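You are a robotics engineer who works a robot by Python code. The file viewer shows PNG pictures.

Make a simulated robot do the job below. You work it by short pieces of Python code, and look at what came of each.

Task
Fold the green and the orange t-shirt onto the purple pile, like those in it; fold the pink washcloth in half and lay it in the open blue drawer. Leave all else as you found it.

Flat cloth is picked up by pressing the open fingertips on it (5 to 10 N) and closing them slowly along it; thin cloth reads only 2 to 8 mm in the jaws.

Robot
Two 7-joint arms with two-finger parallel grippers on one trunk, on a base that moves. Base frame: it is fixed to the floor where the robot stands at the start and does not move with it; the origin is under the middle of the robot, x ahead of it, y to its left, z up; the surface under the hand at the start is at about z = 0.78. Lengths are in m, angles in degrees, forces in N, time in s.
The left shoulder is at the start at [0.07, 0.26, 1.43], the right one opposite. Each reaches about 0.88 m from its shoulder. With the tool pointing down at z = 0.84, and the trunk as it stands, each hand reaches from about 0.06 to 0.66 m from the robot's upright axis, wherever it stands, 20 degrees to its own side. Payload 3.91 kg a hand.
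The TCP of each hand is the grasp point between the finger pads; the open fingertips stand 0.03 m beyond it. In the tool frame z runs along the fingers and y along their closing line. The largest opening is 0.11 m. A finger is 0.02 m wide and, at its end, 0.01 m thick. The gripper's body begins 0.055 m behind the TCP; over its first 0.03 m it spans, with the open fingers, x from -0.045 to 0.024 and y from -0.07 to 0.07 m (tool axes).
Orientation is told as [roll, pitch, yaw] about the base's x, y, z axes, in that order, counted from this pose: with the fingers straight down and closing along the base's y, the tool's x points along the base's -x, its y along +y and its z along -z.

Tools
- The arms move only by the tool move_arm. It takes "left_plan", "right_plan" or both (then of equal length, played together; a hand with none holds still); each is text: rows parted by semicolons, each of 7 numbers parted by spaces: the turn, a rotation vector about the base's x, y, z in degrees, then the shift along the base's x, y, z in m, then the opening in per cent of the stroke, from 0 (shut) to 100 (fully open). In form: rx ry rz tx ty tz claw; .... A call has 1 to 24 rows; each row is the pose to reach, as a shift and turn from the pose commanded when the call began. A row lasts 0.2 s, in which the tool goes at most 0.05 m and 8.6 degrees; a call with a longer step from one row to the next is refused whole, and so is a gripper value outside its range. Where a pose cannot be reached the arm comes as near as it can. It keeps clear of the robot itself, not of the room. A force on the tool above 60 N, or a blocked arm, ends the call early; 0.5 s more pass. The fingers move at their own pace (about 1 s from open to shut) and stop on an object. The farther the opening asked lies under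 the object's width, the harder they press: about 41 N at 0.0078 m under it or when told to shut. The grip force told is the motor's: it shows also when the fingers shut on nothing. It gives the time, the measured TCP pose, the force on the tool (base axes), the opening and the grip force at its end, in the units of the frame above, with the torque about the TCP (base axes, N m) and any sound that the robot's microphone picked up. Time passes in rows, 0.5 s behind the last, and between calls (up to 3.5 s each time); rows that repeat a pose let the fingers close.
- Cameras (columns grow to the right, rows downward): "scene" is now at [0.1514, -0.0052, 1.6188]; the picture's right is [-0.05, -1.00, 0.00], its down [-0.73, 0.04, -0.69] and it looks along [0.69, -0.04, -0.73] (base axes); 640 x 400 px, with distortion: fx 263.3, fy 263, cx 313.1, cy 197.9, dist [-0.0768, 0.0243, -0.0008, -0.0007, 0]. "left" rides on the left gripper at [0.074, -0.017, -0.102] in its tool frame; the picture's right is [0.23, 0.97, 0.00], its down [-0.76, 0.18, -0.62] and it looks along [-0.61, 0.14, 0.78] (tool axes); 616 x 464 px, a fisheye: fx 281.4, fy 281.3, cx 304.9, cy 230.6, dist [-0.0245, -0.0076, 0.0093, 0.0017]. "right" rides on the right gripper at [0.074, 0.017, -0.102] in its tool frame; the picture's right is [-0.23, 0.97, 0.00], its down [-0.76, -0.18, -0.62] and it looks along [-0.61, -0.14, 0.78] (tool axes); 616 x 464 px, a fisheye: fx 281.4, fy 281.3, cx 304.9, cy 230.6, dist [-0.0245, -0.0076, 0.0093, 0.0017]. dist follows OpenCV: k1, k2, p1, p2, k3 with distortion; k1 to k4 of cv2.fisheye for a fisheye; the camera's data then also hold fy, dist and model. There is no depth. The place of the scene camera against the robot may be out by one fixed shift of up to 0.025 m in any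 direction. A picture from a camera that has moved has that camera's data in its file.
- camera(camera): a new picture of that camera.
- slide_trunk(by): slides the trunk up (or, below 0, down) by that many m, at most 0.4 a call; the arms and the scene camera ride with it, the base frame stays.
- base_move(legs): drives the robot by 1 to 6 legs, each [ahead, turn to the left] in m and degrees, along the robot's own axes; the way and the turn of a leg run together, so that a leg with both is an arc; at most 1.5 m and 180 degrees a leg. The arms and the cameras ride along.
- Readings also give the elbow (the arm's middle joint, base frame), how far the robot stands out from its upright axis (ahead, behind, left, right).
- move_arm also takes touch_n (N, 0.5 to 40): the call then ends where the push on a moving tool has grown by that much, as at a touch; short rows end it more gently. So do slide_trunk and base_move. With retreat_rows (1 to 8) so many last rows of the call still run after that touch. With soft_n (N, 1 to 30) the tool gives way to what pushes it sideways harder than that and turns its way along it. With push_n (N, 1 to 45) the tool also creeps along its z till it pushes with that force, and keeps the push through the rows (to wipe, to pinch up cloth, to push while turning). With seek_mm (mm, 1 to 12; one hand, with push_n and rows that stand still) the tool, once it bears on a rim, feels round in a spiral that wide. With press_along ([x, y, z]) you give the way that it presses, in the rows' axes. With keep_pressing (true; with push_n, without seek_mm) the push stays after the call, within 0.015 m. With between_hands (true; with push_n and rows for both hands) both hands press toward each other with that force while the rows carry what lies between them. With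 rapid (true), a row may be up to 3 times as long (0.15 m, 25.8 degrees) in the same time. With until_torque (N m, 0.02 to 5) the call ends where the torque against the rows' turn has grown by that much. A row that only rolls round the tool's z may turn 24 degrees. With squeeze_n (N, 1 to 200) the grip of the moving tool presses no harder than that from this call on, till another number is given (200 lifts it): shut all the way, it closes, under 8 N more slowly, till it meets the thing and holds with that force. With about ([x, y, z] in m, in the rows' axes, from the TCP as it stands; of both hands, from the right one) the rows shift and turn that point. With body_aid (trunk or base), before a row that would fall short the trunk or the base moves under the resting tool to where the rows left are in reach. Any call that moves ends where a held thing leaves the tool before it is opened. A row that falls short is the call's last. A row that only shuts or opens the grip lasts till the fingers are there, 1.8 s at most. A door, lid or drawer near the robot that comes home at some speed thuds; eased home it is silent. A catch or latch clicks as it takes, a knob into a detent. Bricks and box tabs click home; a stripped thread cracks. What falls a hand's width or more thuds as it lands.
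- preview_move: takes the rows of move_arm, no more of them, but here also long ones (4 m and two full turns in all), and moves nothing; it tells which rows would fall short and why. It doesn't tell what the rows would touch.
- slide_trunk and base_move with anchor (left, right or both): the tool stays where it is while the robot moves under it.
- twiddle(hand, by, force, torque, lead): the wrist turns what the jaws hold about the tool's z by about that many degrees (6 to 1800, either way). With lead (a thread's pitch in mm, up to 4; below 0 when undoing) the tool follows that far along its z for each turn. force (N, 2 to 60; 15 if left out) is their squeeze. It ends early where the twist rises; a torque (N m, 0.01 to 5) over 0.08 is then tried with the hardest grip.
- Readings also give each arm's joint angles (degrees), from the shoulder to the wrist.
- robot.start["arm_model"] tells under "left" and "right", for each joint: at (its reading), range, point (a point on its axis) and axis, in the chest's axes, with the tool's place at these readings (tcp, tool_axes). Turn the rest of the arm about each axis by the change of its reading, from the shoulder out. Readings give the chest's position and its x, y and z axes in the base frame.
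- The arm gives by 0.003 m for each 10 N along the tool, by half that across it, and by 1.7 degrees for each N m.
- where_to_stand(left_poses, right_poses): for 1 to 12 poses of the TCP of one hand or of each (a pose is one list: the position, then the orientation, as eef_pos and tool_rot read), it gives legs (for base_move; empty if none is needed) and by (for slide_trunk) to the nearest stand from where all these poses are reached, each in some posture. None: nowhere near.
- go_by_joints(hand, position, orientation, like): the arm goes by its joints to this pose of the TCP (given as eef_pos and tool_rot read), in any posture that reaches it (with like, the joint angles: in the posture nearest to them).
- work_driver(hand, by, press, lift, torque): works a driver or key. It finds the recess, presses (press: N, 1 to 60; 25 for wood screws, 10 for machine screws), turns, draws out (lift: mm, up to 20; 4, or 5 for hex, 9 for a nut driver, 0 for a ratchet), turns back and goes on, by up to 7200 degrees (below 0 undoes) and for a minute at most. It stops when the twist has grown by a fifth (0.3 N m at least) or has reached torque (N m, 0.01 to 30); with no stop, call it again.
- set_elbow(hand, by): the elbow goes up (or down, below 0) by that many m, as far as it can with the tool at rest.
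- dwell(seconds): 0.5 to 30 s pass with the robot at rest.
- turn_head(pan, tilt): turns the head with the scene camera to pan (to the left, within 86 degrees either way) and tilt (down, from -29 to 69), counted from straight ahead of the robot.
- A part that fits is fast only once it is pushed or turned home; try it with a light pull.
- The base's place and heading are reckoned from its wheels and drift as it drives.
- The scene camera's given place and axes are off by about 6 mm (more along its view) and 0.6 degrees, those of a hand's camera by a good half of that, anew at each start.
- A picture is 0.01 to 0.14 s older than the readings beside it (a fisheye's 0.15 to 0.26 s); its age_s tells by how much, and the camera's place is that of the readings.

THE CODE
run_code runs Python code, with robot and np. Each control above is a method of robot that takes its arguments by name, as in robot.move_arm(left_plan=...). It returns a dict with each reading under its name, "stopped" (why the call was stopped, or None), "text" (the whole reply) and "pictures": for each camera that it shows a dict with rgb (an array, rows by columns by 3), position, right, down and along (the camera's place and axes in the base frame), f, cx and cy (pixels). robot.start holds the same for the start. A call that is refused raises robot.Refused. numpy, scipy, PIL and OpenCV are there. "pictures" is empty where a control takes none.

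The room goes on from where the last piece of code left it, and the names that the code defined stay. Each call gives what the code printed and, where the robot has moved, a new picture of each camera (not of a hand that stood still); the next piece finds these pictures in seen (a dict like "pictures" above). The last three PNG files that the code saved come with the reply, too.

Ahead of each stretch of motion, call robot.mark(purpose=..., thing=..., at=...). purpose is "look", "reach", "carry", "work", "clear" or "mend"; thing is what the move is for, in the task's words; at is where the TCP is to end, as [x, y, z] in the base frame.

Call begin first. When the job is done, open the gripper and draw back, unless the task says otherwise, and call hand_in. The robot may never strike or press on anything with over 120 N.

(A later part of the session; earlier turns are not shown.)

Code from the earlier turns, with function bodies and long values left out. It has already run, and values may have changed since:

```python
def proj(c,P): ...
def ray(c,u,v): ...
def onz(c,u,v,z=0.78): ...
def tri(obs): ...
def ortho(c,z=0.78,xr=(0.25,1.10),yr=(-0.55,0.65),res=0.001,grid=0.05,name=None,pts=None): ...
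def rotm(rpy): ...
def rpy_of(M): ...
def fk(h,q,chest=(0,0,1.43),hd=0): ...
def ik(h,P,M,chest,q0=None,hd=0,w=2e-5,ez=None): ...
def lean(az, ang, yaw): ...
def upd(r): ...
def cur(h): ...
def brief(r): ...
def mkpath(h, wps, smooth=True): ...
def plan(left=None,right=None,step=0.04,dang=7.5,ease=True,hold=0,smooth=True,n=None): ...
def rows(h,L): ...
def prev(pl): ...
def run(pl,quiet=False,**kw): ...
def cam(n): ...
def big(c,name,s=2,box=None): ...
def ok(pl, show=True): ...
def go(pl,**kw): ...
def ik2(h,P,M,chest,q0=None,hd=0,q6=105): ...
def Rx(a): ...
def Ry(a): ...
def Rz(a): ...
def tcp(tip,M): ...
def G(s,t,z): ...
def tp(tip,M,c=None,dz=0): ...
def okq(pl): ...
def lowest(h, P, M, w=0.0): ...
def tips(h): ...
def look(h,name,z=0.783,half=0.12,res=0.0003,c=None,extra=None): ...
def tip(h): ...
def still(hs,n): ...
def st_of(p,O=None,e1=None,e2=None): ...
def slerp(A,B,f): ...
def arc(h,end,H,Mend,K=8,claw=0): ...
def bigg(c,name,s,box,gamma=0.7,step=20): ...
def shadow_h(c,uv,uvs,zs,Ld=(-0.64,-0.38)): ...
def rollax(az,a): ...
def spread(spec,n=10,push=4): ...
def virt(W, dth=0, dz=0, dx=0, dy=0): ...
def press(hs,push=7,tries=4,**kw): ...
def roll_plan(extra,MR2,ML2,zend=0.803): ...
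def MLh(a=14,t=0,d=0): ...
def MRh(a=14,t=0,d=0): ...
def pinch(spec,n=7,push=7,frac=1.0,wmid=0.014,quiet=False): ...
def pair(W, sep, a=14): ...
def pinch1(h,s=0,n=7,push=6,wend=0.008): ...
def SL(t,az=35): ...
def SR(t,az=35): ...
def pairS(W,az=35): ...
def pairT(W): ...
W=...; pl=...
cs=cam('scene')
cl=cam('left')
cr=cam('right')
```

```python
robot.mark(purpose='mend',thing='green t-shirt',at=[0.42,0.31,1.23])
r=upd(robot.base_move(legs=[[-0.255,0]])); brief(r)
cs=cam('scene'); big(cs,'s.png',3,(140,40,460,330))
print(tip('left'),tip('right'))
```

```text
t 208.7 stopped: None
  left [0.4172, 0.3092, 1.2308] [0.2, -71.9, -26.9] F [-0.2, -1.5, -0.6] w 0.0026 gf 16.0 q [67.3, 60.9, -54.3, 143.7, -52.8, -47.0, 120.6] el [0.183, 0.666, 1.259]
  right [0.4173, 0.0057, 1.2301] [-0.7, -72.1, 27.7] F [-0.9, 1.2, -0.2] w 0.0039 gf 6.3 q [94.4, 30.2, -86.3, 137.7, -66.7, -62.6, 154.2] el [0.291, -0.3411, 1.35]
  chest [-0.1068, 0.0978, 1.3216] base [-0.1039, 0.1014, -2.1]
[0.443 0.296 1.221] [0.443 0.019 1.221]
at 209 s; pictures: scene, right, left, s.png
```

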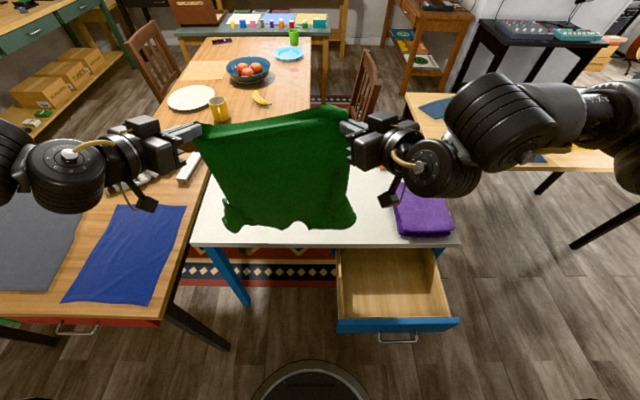

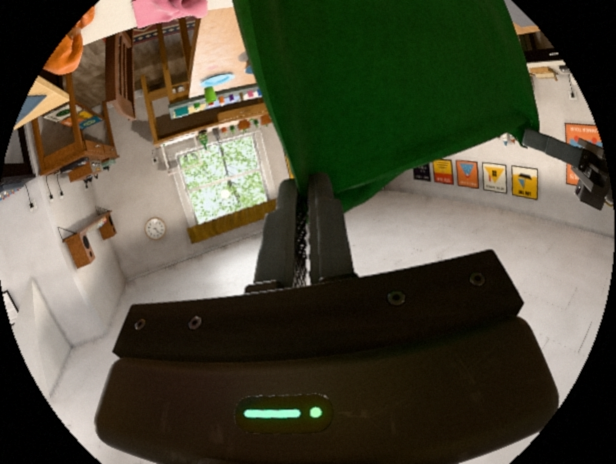

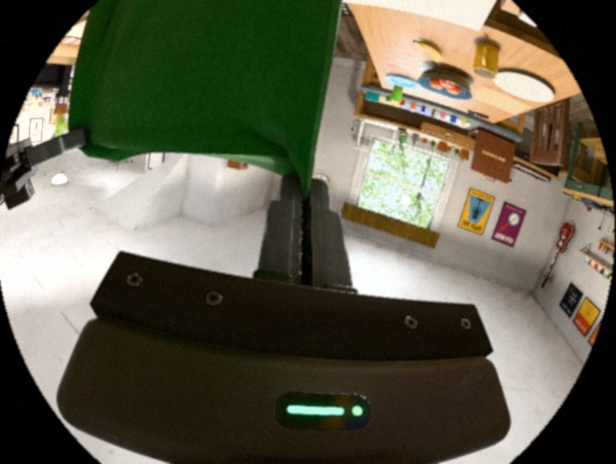

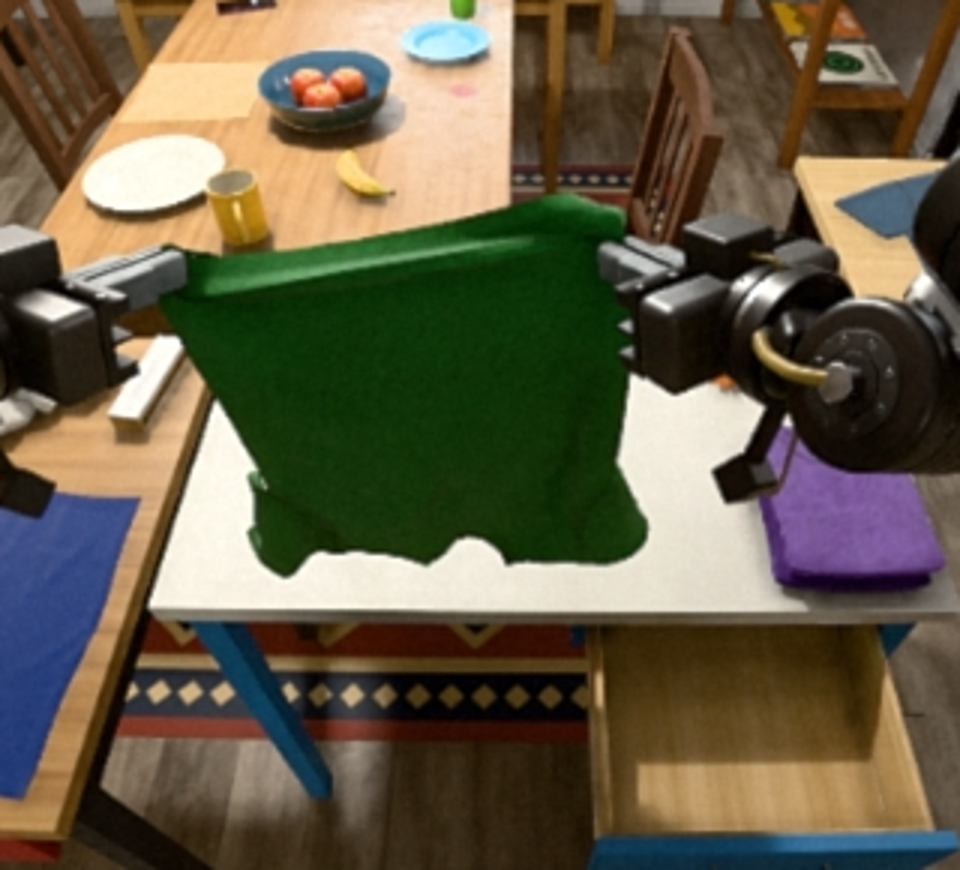

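```python
cs=cam('scene'); bigg(cs,'s.png',5,(180,90,380,260),gamma=0.6,step=10)
def onx(c,u,v,x):
    o=np.array(c['position']); P=onz(c,u,v,0.5); d=P-o; return o+d*(x-o[0])/d[0]
print(onx(cs,200,129,0.443),onx(cs,340,126,0.443))
```

```text
[0.443 0.287 1.202] [0.443 0.027 1.199]
at 212 s; pictures: s.png
```

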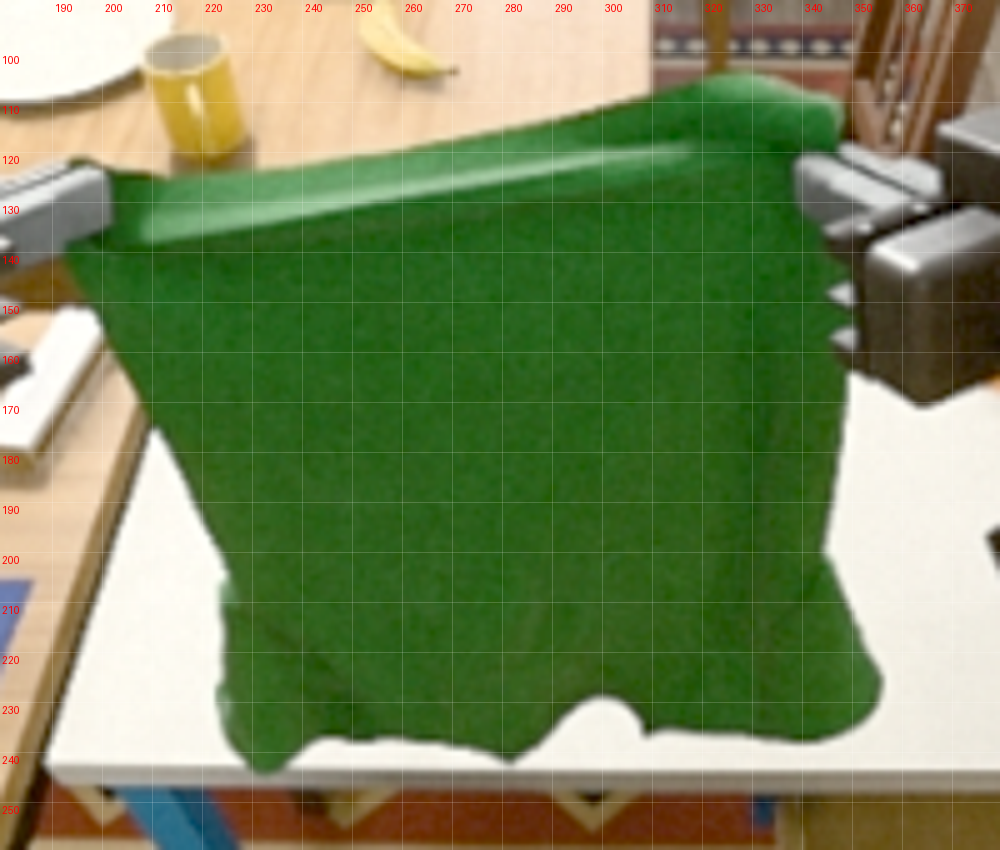

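```python
def pairU(W):
    Lw=[];Rw=[]
    for P,t,o,az in W:
        o=np.array(o); Lw.append(tp(np.array(P)+o,SL(t,az),None)); Rw.append(tp(np.array(P)-o,SR(t,az),None))
    return dict(left=Lw,right=Rw)
yc=0.16
W=[([0.445,yc,1.195],70,[0,0.138,0.012],27),([0.462,yc,1.155],66,[0.002,0.138,0.014],26),([0.56,yc,1.062],58,[0.008,0.138,0.009],23),([0.68,yc,0.942],50,[0.012,0.138,0.004],20)]
pl=plan(**pairU(W),step=0.028)
robot.mark(purpose='mend',thing='green t-shirt',at=[0.67,0.30,0.96])
r=go(pl)
cs=cam('scene'); big(cs,'s.png',4,(180,120,420,300))
```

```text
t 216.1 stopped: None
  left [0.6727, 0.3056, 0.9646] [-0.2, -49.8, -20.0] F [-0.3, -0.9, -0.2] w 0.0026 gf 15.4 q [58.3, 29.2, -63.1, 64.5, -30.2, -25.0, 72.7] el [0.28, 0.504, 1.153]
  right [0.6477, 0.0146, 0.9562] [0.1, -49.8, 20.0] F [-0.7, 1.3, -0.2] w 0.0039 gf 5.8 q [66.6, 13.2, -84.3, 61.1, -24.3, -29.6, 88.3] el [0.299, -0.234, 1.175]
  > left joints allow a turn about the tool's z of: [300.0, -220.0]
  > right joints allow a turn about the tool's z of: [180.0, -310.0]
  chest [-0.1048, 0.0977, 1.3216] base [-0.1039, 0.1014, -2.1]
at 216 s; pictures: scene, right, left, s.png
```

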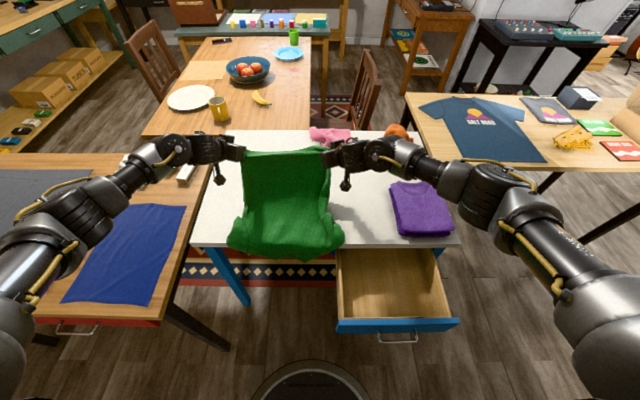

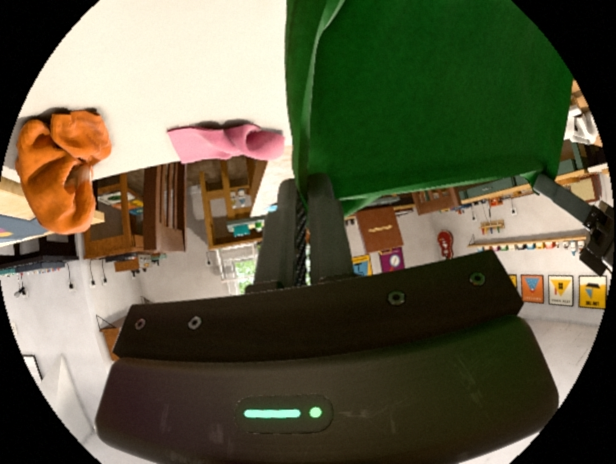

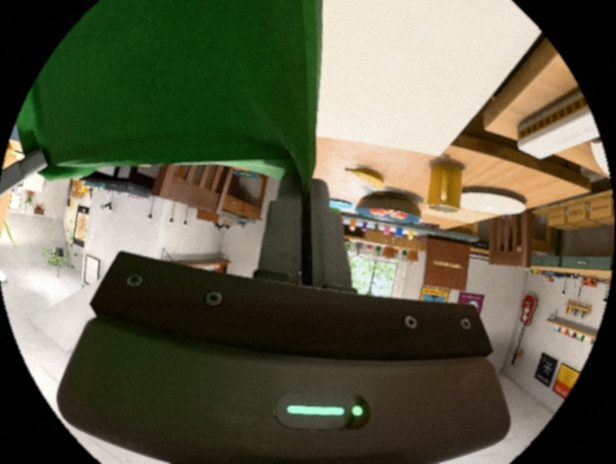

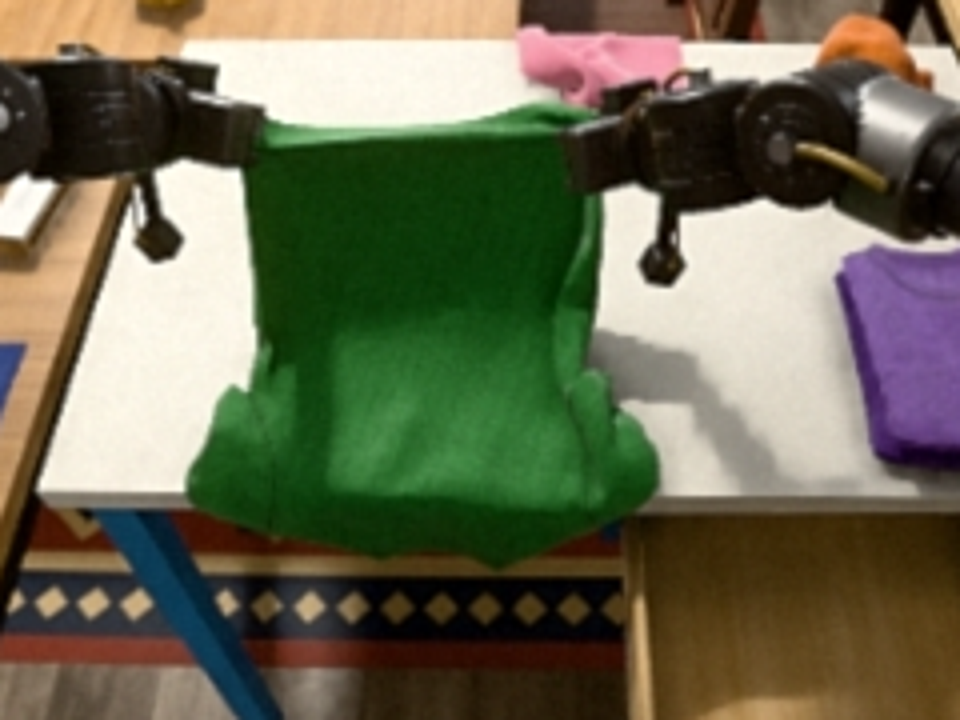

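```python
robot.mark(purpose='mend',thing='green t-shirt',at=[0.83,0.30,0.82])
r=upd(robot.base_move(legs=[[0.25,0]],anchor='both')); brief(r)
W=[([0.765,yc,0.875],40,[0.014,0.139,0.002],18),([0.832,yc,0.806],32,[0.015,0.14,0.0],16),([0.838,yc,0.794],30,[0.015,0.14,0.0],16)]
pl=plan(**pairU(W),step=0.025)
r=go(pl)
cs=cam('scene'); ortho(cs,z=0.785,xr=(0.35,0.95),yr=(-0.15,0.45),res=0.0007,name='s.png')
```

```text
t 221.7 stopped: None
  left [0.6687, 0.3045, 0.9637] [-0.3, -49.7, -19.8] F [-0.4, -1.6, -0.3] w 0.0026 gf 15.3 q [37.2, 53.0, -64.3, 122.1, -21.8, -53.3, 83.4] el [0.392, 0.624, 1.131]
  right [0.6449, 0.0132, 0.956] [0.0, -49.8, 20.1] F [-0.6, 1.1, 0.1] w 0.0039 gf 6.6 q [56.4, 28.4, -91.1, 117.1, -22.7, -70.2, 100.1] el [0.485, -0.339, 1.129]
  chest [0.1418, 0.0867, 1.3222] base [0.1393, 0.0853, -2.0]
t 224.2 stopped: None
  left [0.8381, 0.3031, 0.8209] [0.1, -30.0, -16.0] F [-0.6, -1.2, 0.0] w 0.0026 gf 16.1 q [51.8, 24.2, -65.6, 55.6, -38.8, -29.3, 77.3] el [0.513, 0.463, 1.112]
  right [0.8075, 0.0158, 0.8203] [0.1, -30.3, 15.9] F [-0.3, 1.5, -0.3] w 0.0042 gf 6.3 q [57.2, 5.8, -81.2, 50.9, -36.7, -33.5, 91.8] el [0.523, -0.195, 1.121]
  > left joints allow a turn about the tool's z of: [310.0, -230.0]
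  > right joints allow a turn about the tool's z of: [170.0, -320.0]
  chest [0.1407, 0.0864, 1.3222] base [0.1391, 0.0853, -2.0]
at 224 s; pictures: scene, right, left, s.png
```

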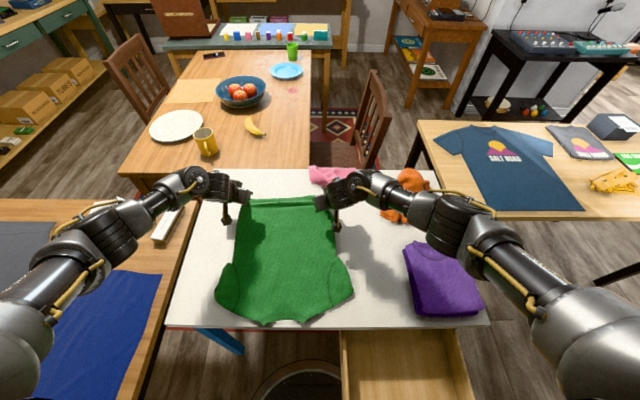

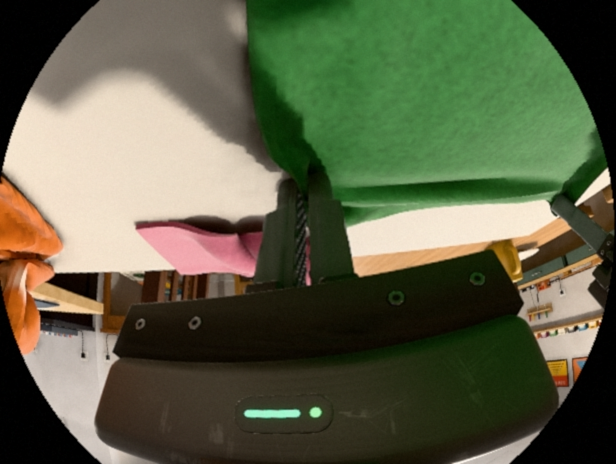

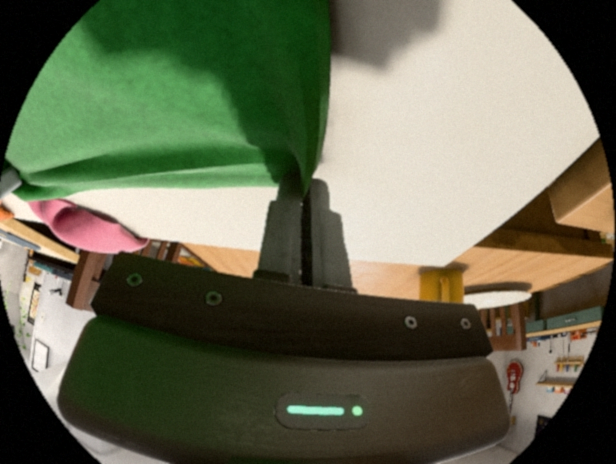

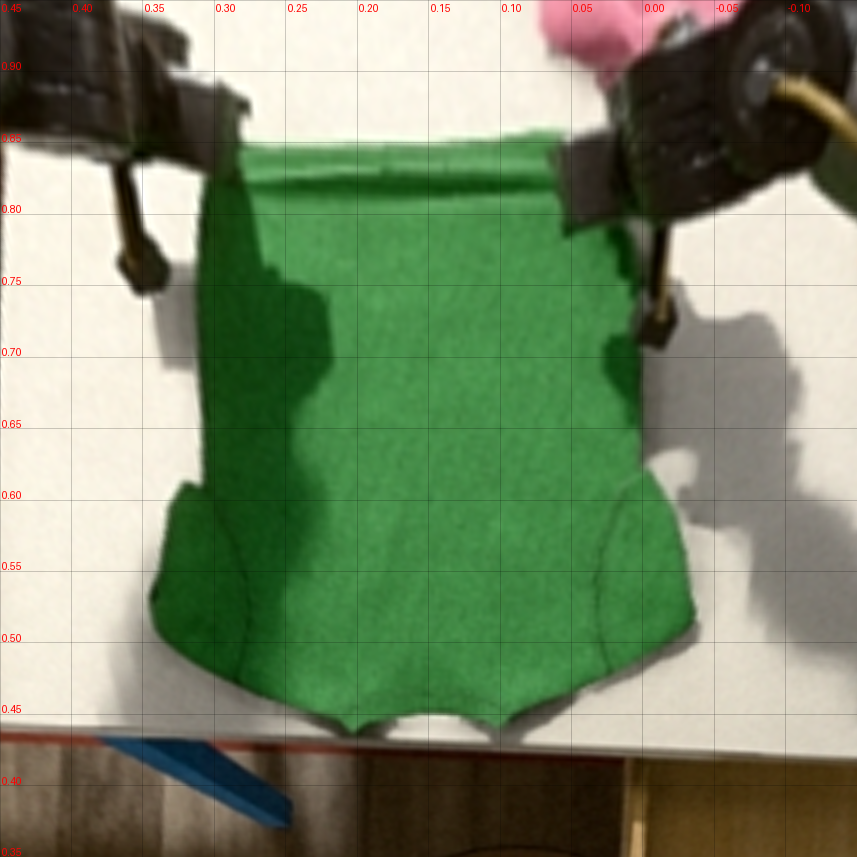

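```python
def F0(t,az,roll): return rollax(0,roll)@lean(az,t,az)
def test(Wl,Wr,**kw):
    pl=plan(left=virt(Wl,**kw) if Wl else None,right=virt(Wr,**kw) if Wr else None,step=0.045); return ok(pl)
for dth,dz in ((22,0.0),(22,0.06),(28,0.06)):
    Wl=[tp([0.7,0.36,0.9],F0(20,0,0),40),tp([0.53,0.33,0.86],F0(15,0,0),40),tp([0.53,0.328,0.785],F0(15,0,0),40),tp([0.53,0.24,0.88],F0(15,0,10),0),tp([0.53,0.135,0.795],F0(15,0,22),0)]
    Wr=[tp([0.8,0.3,0.9],F0(30,14,0),40),tp([0.835,0.30,0.86],F0(30,12,0),40),tp([0.835,0.295,0.785],F0(30,12,0),40),tp([0.835,0.23,0.855],F0(30,12,12),0),tp([0.835,0.165,0.795],F0(30,12,25),0)]
    print(dth,dz); test(Wl,Wr,dth=dth,dz=dz)
```

```text
22 0.0
preview(23 rows): left hand would fall short: row 18, 19, 20, 21, 22, 23 (row 18: joint 5, 7 at its end (1 is at the shoulder); short by 0.034 m and 2.0 degrees; the last pose is in reach with the trunk moved by -0.05 m; with body_aid the robot looks for a place from which the rows are in reach)
22 0.06
preview(26 rows): left hand would fall short: row 18, 19, 20, 21, 22, 23, 24 (row 18: joint 5, 7 at its end (1 is at the shoulder); short by 0.011 m and 1.0 degrees; another posture of the arm reaches the last pose; with body_aid the robot looks for a place from which the rows are in reach)
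28 0.06
preview(29 rows): left hand would fall short: row 19, 20, 21, 22, 23, 24 (row 19: joint 5, 7 at its end (1 is at the shoulder); short by 0.032 m and 2.0 degrees; no clear posture reaches the last pose from here; it does with the tool turned by [-7.0, -12.0, -6.0] degrees about the base axes; with body_aid the robot looks for a place from which the rows are in reach)
at 224 s; pictures: scene
```

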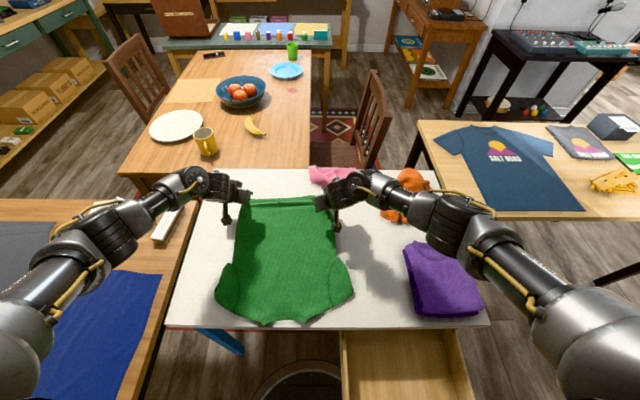

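```python
for dth,dz,t,az,roll in ((14,0.0,15,0,15),(14,0.0,25,0,15),(14,0,15,0,5),(18,0,25,0,10),(18,0,25,15,10),(10,0.03,25,0,15)):
    Wl=[tp([0.7,0.36,0.9],F0(20,0,0),40),tp([0.53,0.33,0.86],F0(t,az,0),40),tp([0.53,0.328,0.785],F0(t,az,0),40),tp([0.53,0.24,0.88],F0(t,az,roll/3),0),tp([0.53,0.135,0.795],F0(t,az,roll),0)]
    Wr=[tp([0.8,0.3,0.9],F0(30,14,0),40),tp([0.835,0.30,0.86],F0(30,12,0),40),tp([0.835,0.295,0.785],F0(30,12,0),40),tp([0.835,0.23,0.855],F0(30,12,12),0),tp([0.835,0.165,0.795],F0(30,12,25),0)]
    print(dth,dz,t,az,roll); test(Wl,Wr,dth=dth,dz=dz)
```

```text
14 0.0 15 0 15
preview(21 rows): left hand would fall short: row 15, 16, 17, 18, 19, 20, 21 (row 15: joint 5, 7 at its end (1 is at the shoulder); short by 0.007 m and 0.0 degrees; another posture of the arm reaches the last pose; with body_aid the robot looks for a place from which the rows are in reach)
right hand would fall short: row 11, 12, 13, 14 (row 11: the arm would meet the robot's body; short by 0.022 m and 0.0 degrees; another posture of the arm reaches the last pose; with body_aid the robot looks for a place from which the rows are in reach)
14 0.0 25 0 15
preview(21 rows): left hand would fall short: row 15, 16, 17, 18, 19, 20, 21 (row 15: joint 5, 7 at its end (1 is at the shoulder); short by 0.013 m and 1.0 degrees; another posture of the arm reaches the last pose; with body_aid the robot looks for a place from which the rows are in reach)
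right hand would fall short: row 11, 12, 13, 14 (row 11: the arm would meet the robot's body; short by 0.019 m and 0.0 degrees; another posture of the arm reaches the last pose; with body_aid the robot looks for a place from which the rows are in reach)
14 0 15 0 5
preview(21 rows): left hand would fall short: row 16, 17, 18, 19, 20, 21 (row 16: joint 5, 7 at its end (1 is at the shoulder); short by 0.033 m and 1.0 degrees; another posture of the arm reaches the last pose; with body_aid the robot looks for a place from which the rows are in reach)
right hand would fall short: row 11, 12, 13, 14 (row 11: the arm would meet the robot's body; short by 0.02 m and 0.0 degrees; another posture of the arm reaches the last pose; with body_aid the robot looks for a place from which the rows are in reach)
18 0 25 0 10
preview(21 rows): left hand would fall short: row 16, 17, 18, 19, 20, 21 (row 16: joint 5, 7 at its end (1 is at the shoulder); short by 0.032 m and 1.0 degrees; another posture of the arm reaches the last pose; with body_aid the robot looks for a place from which the rows are in reach)
right hand would fall short: row 13 (row 13: the arm is stretched; short by 0.031 m and 0.0 degrees; another posture of the arm reaches the last pose; with body_aid the robot looks for a place from which the rows are in reach)
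18 0 25 15 10
preview(21 rows): left hand would fall short: row 10, 11, 15, 16, 17, 18, 19, 20, 21 (row 10: joint 5, 7 at its end (1 is at the shoulder); short by 0.028 m and 3.0 degrees; another posture of the arm reaches the last pose; with body_aid the robot looks for a place from which the rows are in reach)
right hand would fall short: row 13 (row 13: the arm is stretched; short by 0.031 m and 0.0 degrees; another posture of the arm reaches the last pose; with body_aid the robot looks for a place from which the rows are in reach)
10 0.03 25 0 15
preview(25 rows): left hand would fall short: row 12, 17, 18, 19, 20, 21, 22, 23, 24 (row 12: joint 5, 7 at its end (1 is at the shoulder); short by 0.018 m and 1.0 degrees; another posture of the arm reaches the last pose; with body_aid the robot looks for a place from which the rows are in reach)
right hand would fall short: row 10, 11, 12, 13, 14, 15, 16 (row 10: the arm would meet the robot's body; short by 0.004 m and 0.0 degrees; another posture of the arm reaches the last pose; with body_aid the robot looks for a place from which the rows are in reach)
at 224 s; pictures: scene
```

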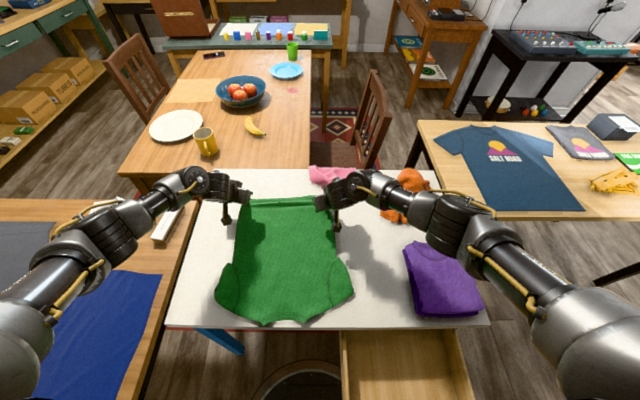

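```python
for dth,dz,t,az,t2,az2,roll in ((22,0.0,22,-13,30,-13,0),(22,0.0,25,-13,40,-20,0),(22,0.0,25,-13,40,-13,10),(22,0.0,25,-13,45,0,10),(24,-0.03,25,-13,40,-13,10)):
    Wl=[tp([0.7,0.36,0.9],F0(30,-13,0),40),tp([0.53,0.33,0.86],F0(t,az,0),40),tp([0.53,0.328,0.785],F0(t,az,0),40),tp([0.53,0.24,0.88],F0((t+t2)/2,(az+az2)/2,roll/3),0),tp([0.53,0.135,0.795],F0(t2,az2,roll),0)]
    Wr=[tp([0.8,0.3,0.9],F0(30,14,0),40),tp([0.835,0.30,0.86],F0(32,12,0),40),tp([0.835,0.295,0.785],F0(32,12,0),40),tp([0.835,0.23,0.855],F0(32,12,12),0),tp([0.835,0.165,0.795],F0(32,12,25),0)]
    print(dth,dz,t,az,t2,az2,roll); test(Wl,Wr,dth=dth,dz=dz)
```

```text
22 0.0 22 -13 30 -13 0
preview(23 rows): every row is in reach
22 0.0 25 -13 40 -20 0
preview(23 rows): every row is in reach
22 0.0 25 -13 40 -13 10
preview(23 rows): every row is in reach
22 0.0 25 -13 45 0 10
preview(23 rows): left hand would fall short: row 19, 20, 21, 22, 23 (row 19: joint 5, 7 at its end (1 is at the shoulder); short by 0.025 m and 3.0 degrees; another posture of the arm reaches the last pose; with body_aid the robot looks for a place from which the rows are in reach)
24 -0.03 25 -13 40 -13 10
preview(23 rows): every row is in reach
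at 224 s; pictures: scene
```

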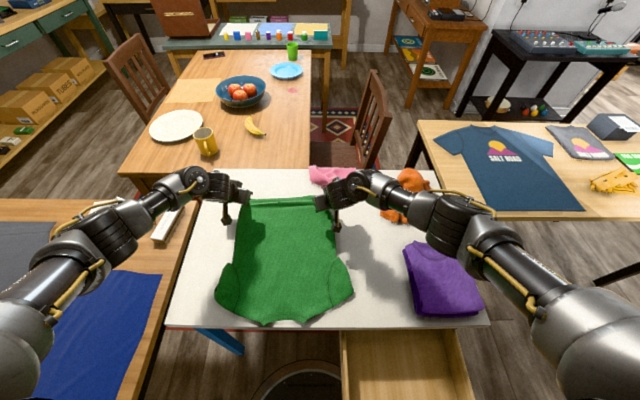

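```python
tl=tip('left'); tr=tip('right'); ML=cur('left')[1]; MR=cur('right')[1]
robot.mark(purpose='clear',thing='green t-shirt',at=[0.82,0.31,0.9])
a=[(tcp(tl+[0,0.001,-0.003],ML),ML,12),(tcp(tl+[0,0.006,-0.003],ML),ML,22),(tcp(tl+[0,0.008,0.0],ML),ML,24)]
b=[(tcp(tr+[0,-0.001,-0.003],MR),MR,12),(tcp(tr+[0,-0.006,-0.003],MR),MR,22),(tcp(tr+[0,-0.008,0.0],MR),MR,24)]
r=run({'left':a,'right':b},quiet=True)
Hl=virt([tp([0.53,0.335,0.87],F0(25,-13,0),38)],dth=22); Hr=virt([tp([0.83,0.30,0.87],F0(32,12,0),38)],dth=22)
robot.mark(purpose='reach',thing='green t-shirt, left sleeve and hem corner',at=[0.52,0.335,0.89])
Wl=[tp(tl+[-0.015,0.012,0.04],ML,28),tp([0.72,0.25,0.90],F0(28,-25,0),36),Hl[0]]
Wr=[tp(tr+[-0.015,-0.012,0.04],MR,28),tp([0.83,0.01,0.88],F0(31,3,0),36),Hr[0]]
r=go(plan(left=Wl,right=Wr,step=0.04),quiet=True)
r=upd(robot.base_move(legs=[[0,22]])); brief(r)
cs=cam('scene'); ortho(cs,z=0.785,xr=(0.35,0.95),yr=(-0.15,0.45),res=0.0007,name='s.png')
cl=look('left','l.png',z=0.788,half=0.13,res=0.0003,c=[0.54,0.28]); cr=look('right','r.png',z=0.785,half=0.13,res=0.0003,c=[0.80,0.25])
```

```text
t 230.0 stopped: None
  left [0.5162, 0.34, 0.8973] [-0.2, -25.0, -12.8] F [-0.1, -0.2, 0.0] w 0.0416 gf 0.0 q [57.1, 28.5, -84.6, 116.2, -70.9, -48.9, 129.3] el [0.337, 0.601, 1.135]
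  right [0.8134, 0.3011, 0.8955] [-0.1, -32.1, 12.6] F [-0.2, -0.1, -0.2] w 0.0403 gf 0.1 q [62.6, -2.8, -71.9, 43.4, -45.8, -51.4, 112.7] el [0.598, 0.03, 1.157]
  chest [0.1418, 0.0855, 1.3215] base [0.1398, 0.0871, 20.4]
at 230 s; pictures: scene, right, left, s.png, l.png, r.png
```

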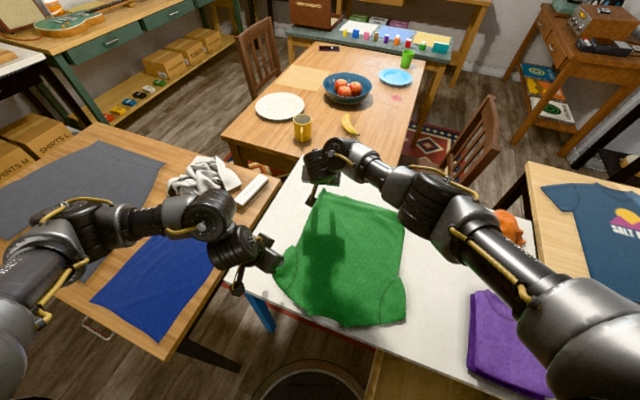

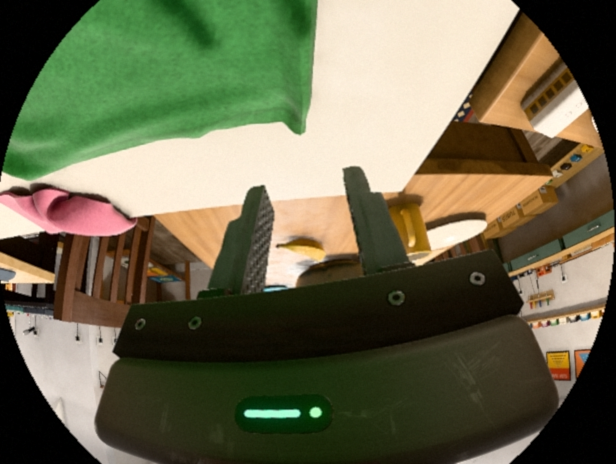

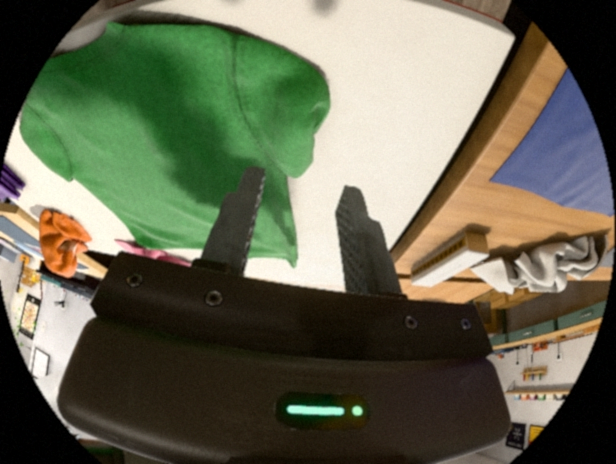

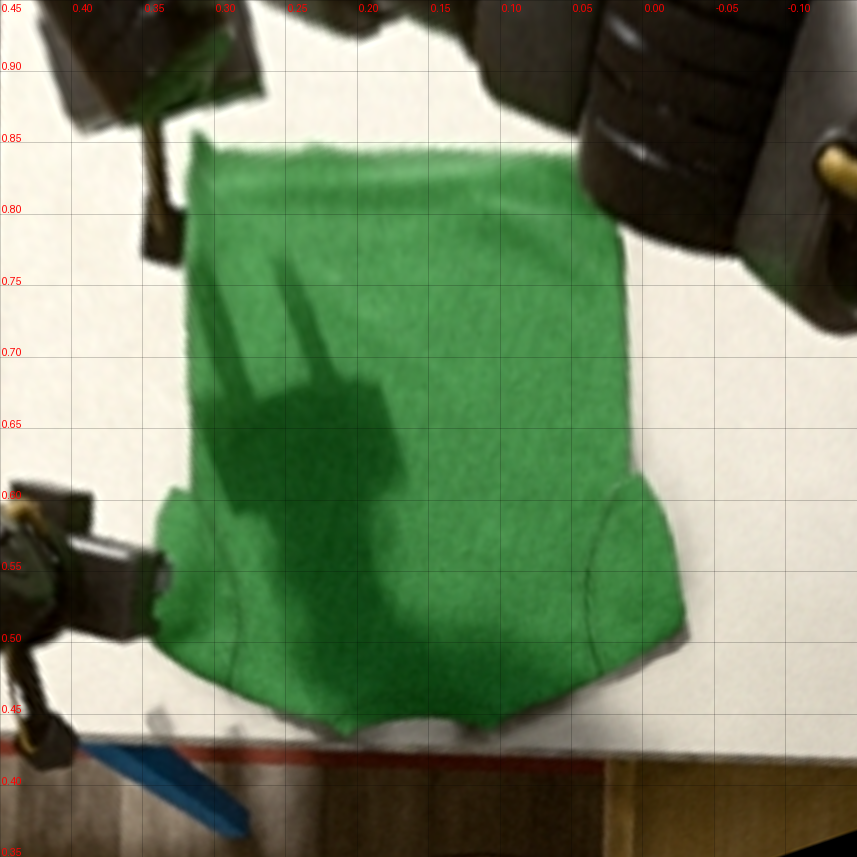

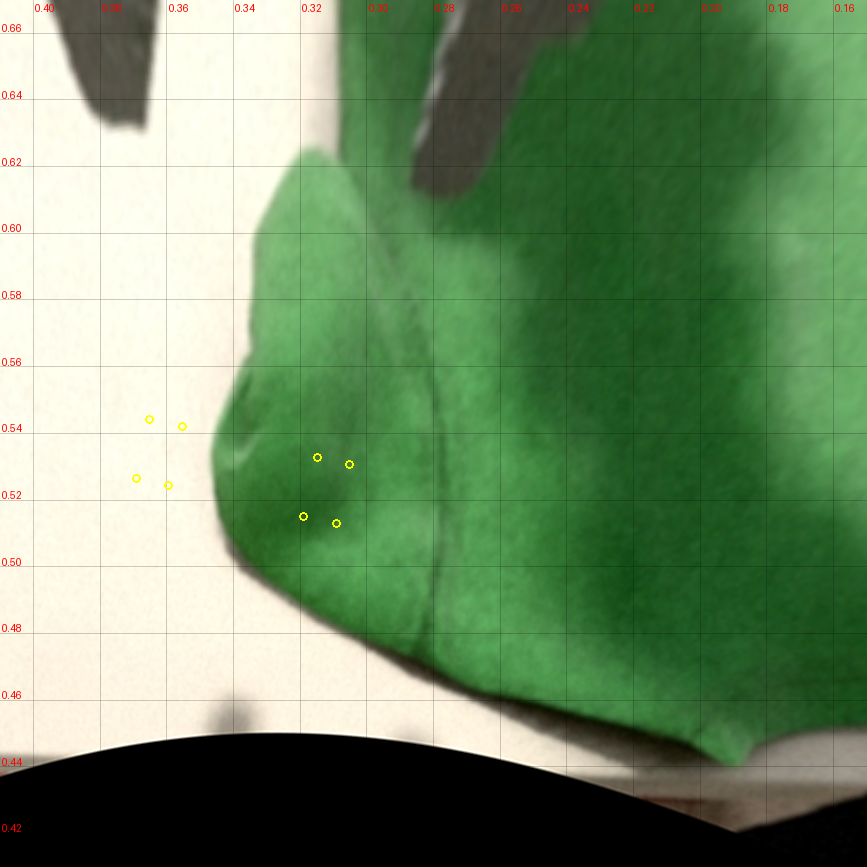

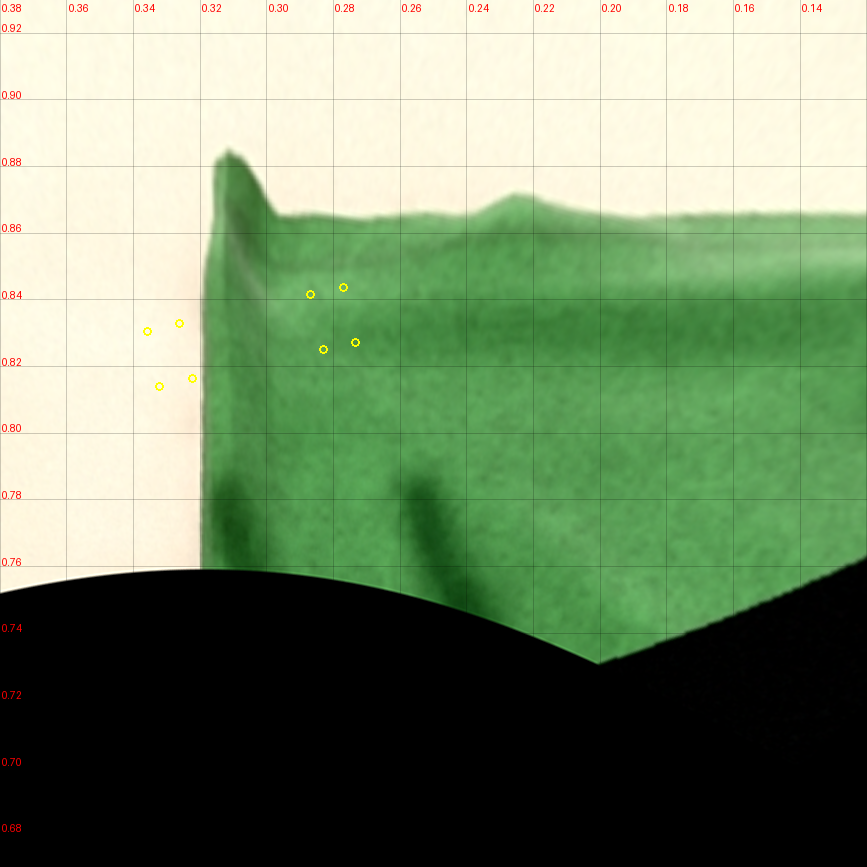

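```python
MLa=F0(25,-10,0); MRa=F0(33,10,0)
robot.mark(purpose='reach',thing='green t-shirt, left sleeve and hem corner',at=[0.512,0.34,0.813])
Wl=[tp([0.527,0.339,0.82],MLa,38),tp([0.526,0.339,0.793],MLa,38)]
Wr=[tp([0.842,0.312,0.82],MRa,36),tp([0.845,0.313,0.791],MRa,36)]
r=go(plan(left=Wl,right=Wr,step=0.025),quiet=True)
r=press(['left','right'],push=5); brief(r)
cl=look('left','l.png',z=0.786,half=0.08,res=0.0002); cr=look('right','r.png',z=0.785,half=0.08,res=0.0002)
```

```text
preview(5 rows): right hand would fall short: row 5 (row 5: the arm is stretched; short by 0.009 m and 0.0 degrees; the last pose is in reach with the trunk moved by -0.15 m; with body_aid the robot looks for a place from which the rows are in reach)
Traceback (most recent call last):
  File "code98", line 5, in <module>
    r=go(plan(left=Wl,right=Wr,step=0.025),quiet=True)
  File "code8", line 11, in go
    if not ok(pl,False): raise RuntimeError('preview short')
                         ^^^^^^^^^^^^^^^^^^^^^^^^^^^^^^^^^^^
RuntimeError: preview short
at 230 s; pictures: scene
```

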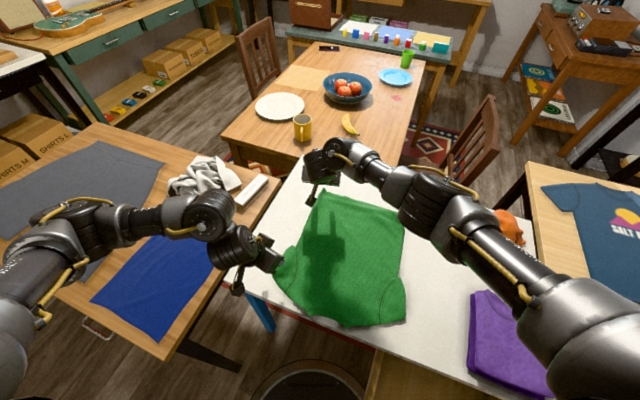

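```python
MLa=F0(25,-10,0); MRa=F0(35,12,0)
for dz in (0.03,0.045):
    Wl=[tp([0.527,0.339,0.82],MLa,38),tp([0.526,0.339,0.783],MLa,38),tp([0.526,0.32,0.783],MLa,0),tp([0.526,0.25,0.86],F0(32,-12,3),0),tp([0.526,0.168,0.795],F0(40,-13,10),0)]
    Wr=[tp([0.842,0.312,0.82],MRa,36),tp([0.845,0.313,0.781],MRa,36),tp([0.845,0.297,0.781],MRa,0),tp([0.845,0.255,0.835],F0(34,12,12),0),tp([0.845,0.207,0.793],F0(33,12,25),0)]
    test(Wl,Wr,dz=dz)
```

```text
preview(9 rows): every row is in reach
preview(9 rows): left hand would fall short: row 7, 8 (row 7: joint 5, 7 at its end (1 is at the shoulder); short by 0.031 m and 3.0 degrees; another posture of the arm reaches the last pose; with body_aid the robot looks for a place from which the rows are in reach)
at 230 s; pictures: scene
```

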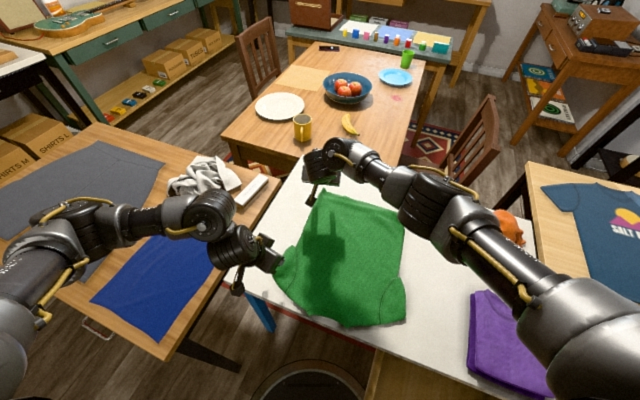

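```python
r=upd(robot.slide_trunk(by=-0.025))
Wl=[tp([0.527,0.339,0.82],MLa,38),tp([0.526,0.339,0.793],MLa,38)]
Wr=[tp([0.842,0.312,0.82],MRa,36),tp([0.845,0.313,0.791],MRa,36)]
r=go(plan(left=Wl,right=Wr,step=0.025),quiet=True)
r=press(['left','right'],push=5); brief(r)
cl=look('left','l.png',z=0.786,half=0.08,res=0.0002); cr=look('right','r.png',z=0.785,half=0.08,res=0.0002)
```

```text
press 2 [(array([0.526, 0.339, 0.786]), [0.3, 0.8, 4.5]), (array([0.845, 0.314, 0.788]), [-1.0, -0.6, 4.4])]
t 234.5 stopped: None
  left [0.5139, 0.3416, 0.8134] [-0.3, -25.2, -10.0] F [0.3, 0.8, 4.5] w 0.0413 gf 0.0 q [49.2, 29.5, -85.4, 108.4, -55.0, -52.7, 113.3] el [0.306, 0.596, 1.073]
  right [0.8284, 0.3106, 0.8123] [-0.1, -35.1, 12.0] F [-1.0, -0.6, 4.4] w 0.0403 gf 0.3 q [60.0, -13.0, -76.3, 17.4, -26.1, -38.1, 97.6] el [0.554, 0.085, 1.121]
  > left joints allow a turn about the tool's z of: [310.0, -220.0]
  > right joints allow a turn about the tool's z of: [140.0, -270.0]
  chest [0.14, 0.0864, 1.2959] base [0.1398, 0.0871, 20.4]
at 235 s; pictures: scene, right, left, l.png, r.png
```

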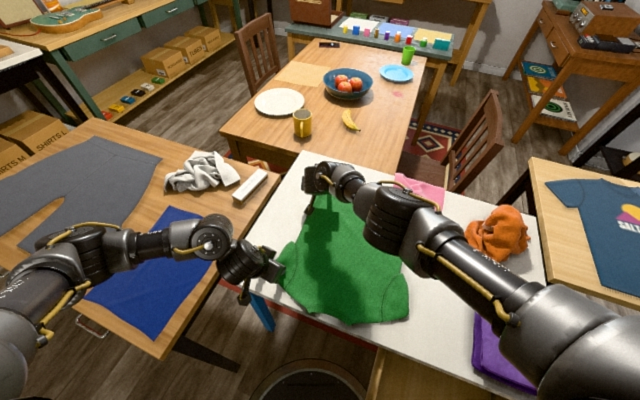

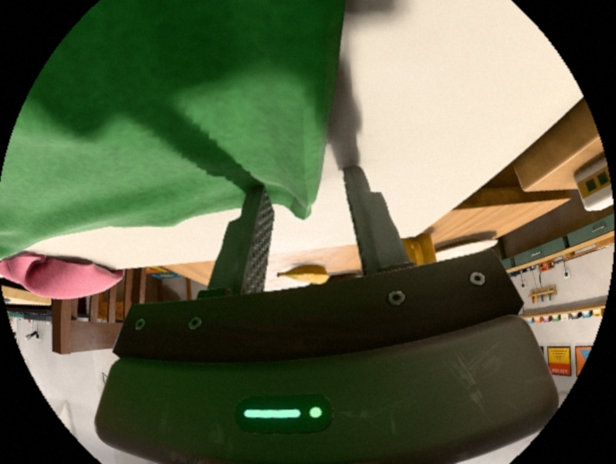

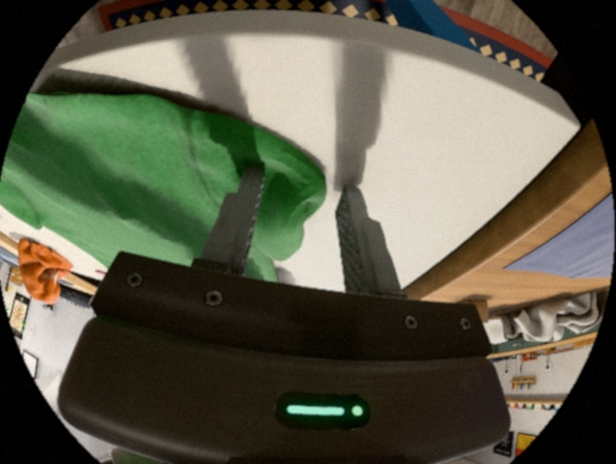

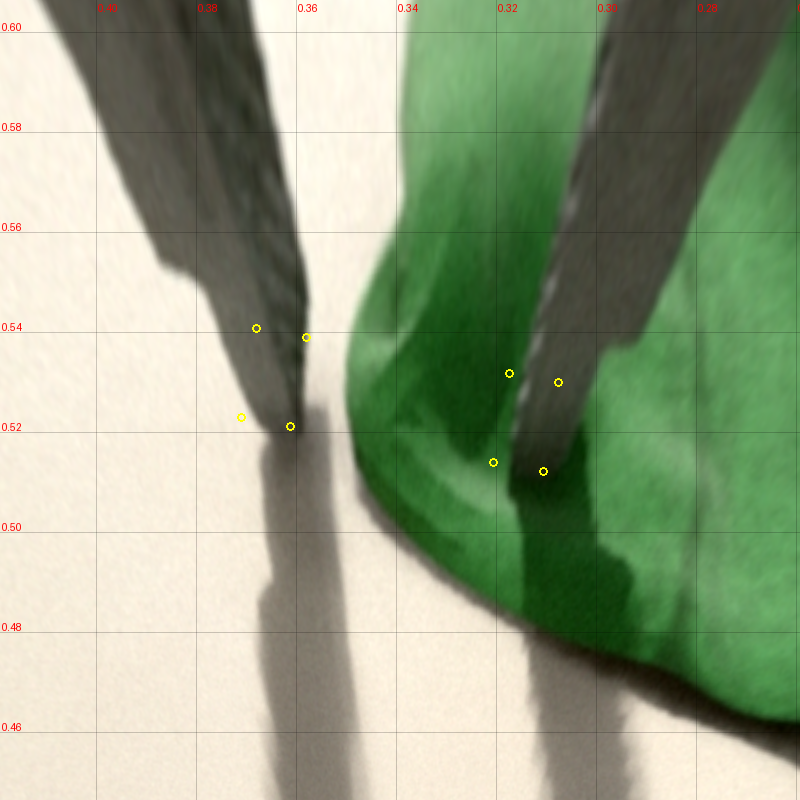

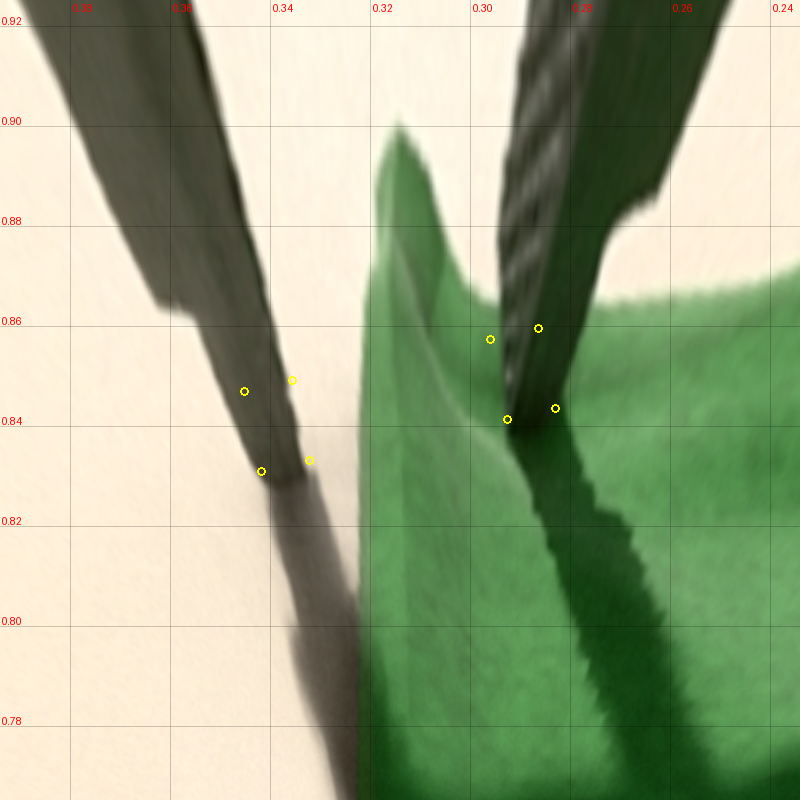

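```python
r=pinch({'left':-1,'right':-1},n=7,push=4)
print(tip('left'),tip('right'))
cl=cam('left'); cr=cam('right'); big(cl,'l.png',3,(180,60,440,260)); big(cr,'r.png',3,(180,60,440,260))
```

```text
t 237.2 stopped: None
  left [0.5107, 0.3242, 0.8136] [0.1, -25.3, -10.0] F [0.5, 0.7, 5.2] w 0.0044 gf 40.7 q [48.6, 27.0, -85.5, 108.8, -57.7, -55.4, 116.7] el [0.314, 0.582, 1.066]
  right [0.8314, 0.2935, 0.8124] [0.0, -35.1, 11.8] F [-1.6, 0.3, 6.2] w 0.0023 gf 41.1 q [59.4, -7.0, -78.0, 28.2, -29.3, -41.6, 102.6] el [0.574, 0.051, 1.112]
  > left joints allow a turn about the tool's z of: [320.0, -230.0]
  > right joints allow a turn about the tool's z of: [150.0, -330.0]
  chest [0.1398, 0.0865, 1.296] base [0.1398, 0.0871, 20.4]
[0.523 0.322 0.786] [0.848 0.297 0.788]
at 237 s; pictures: scene, right, left, l.png, r.png
```

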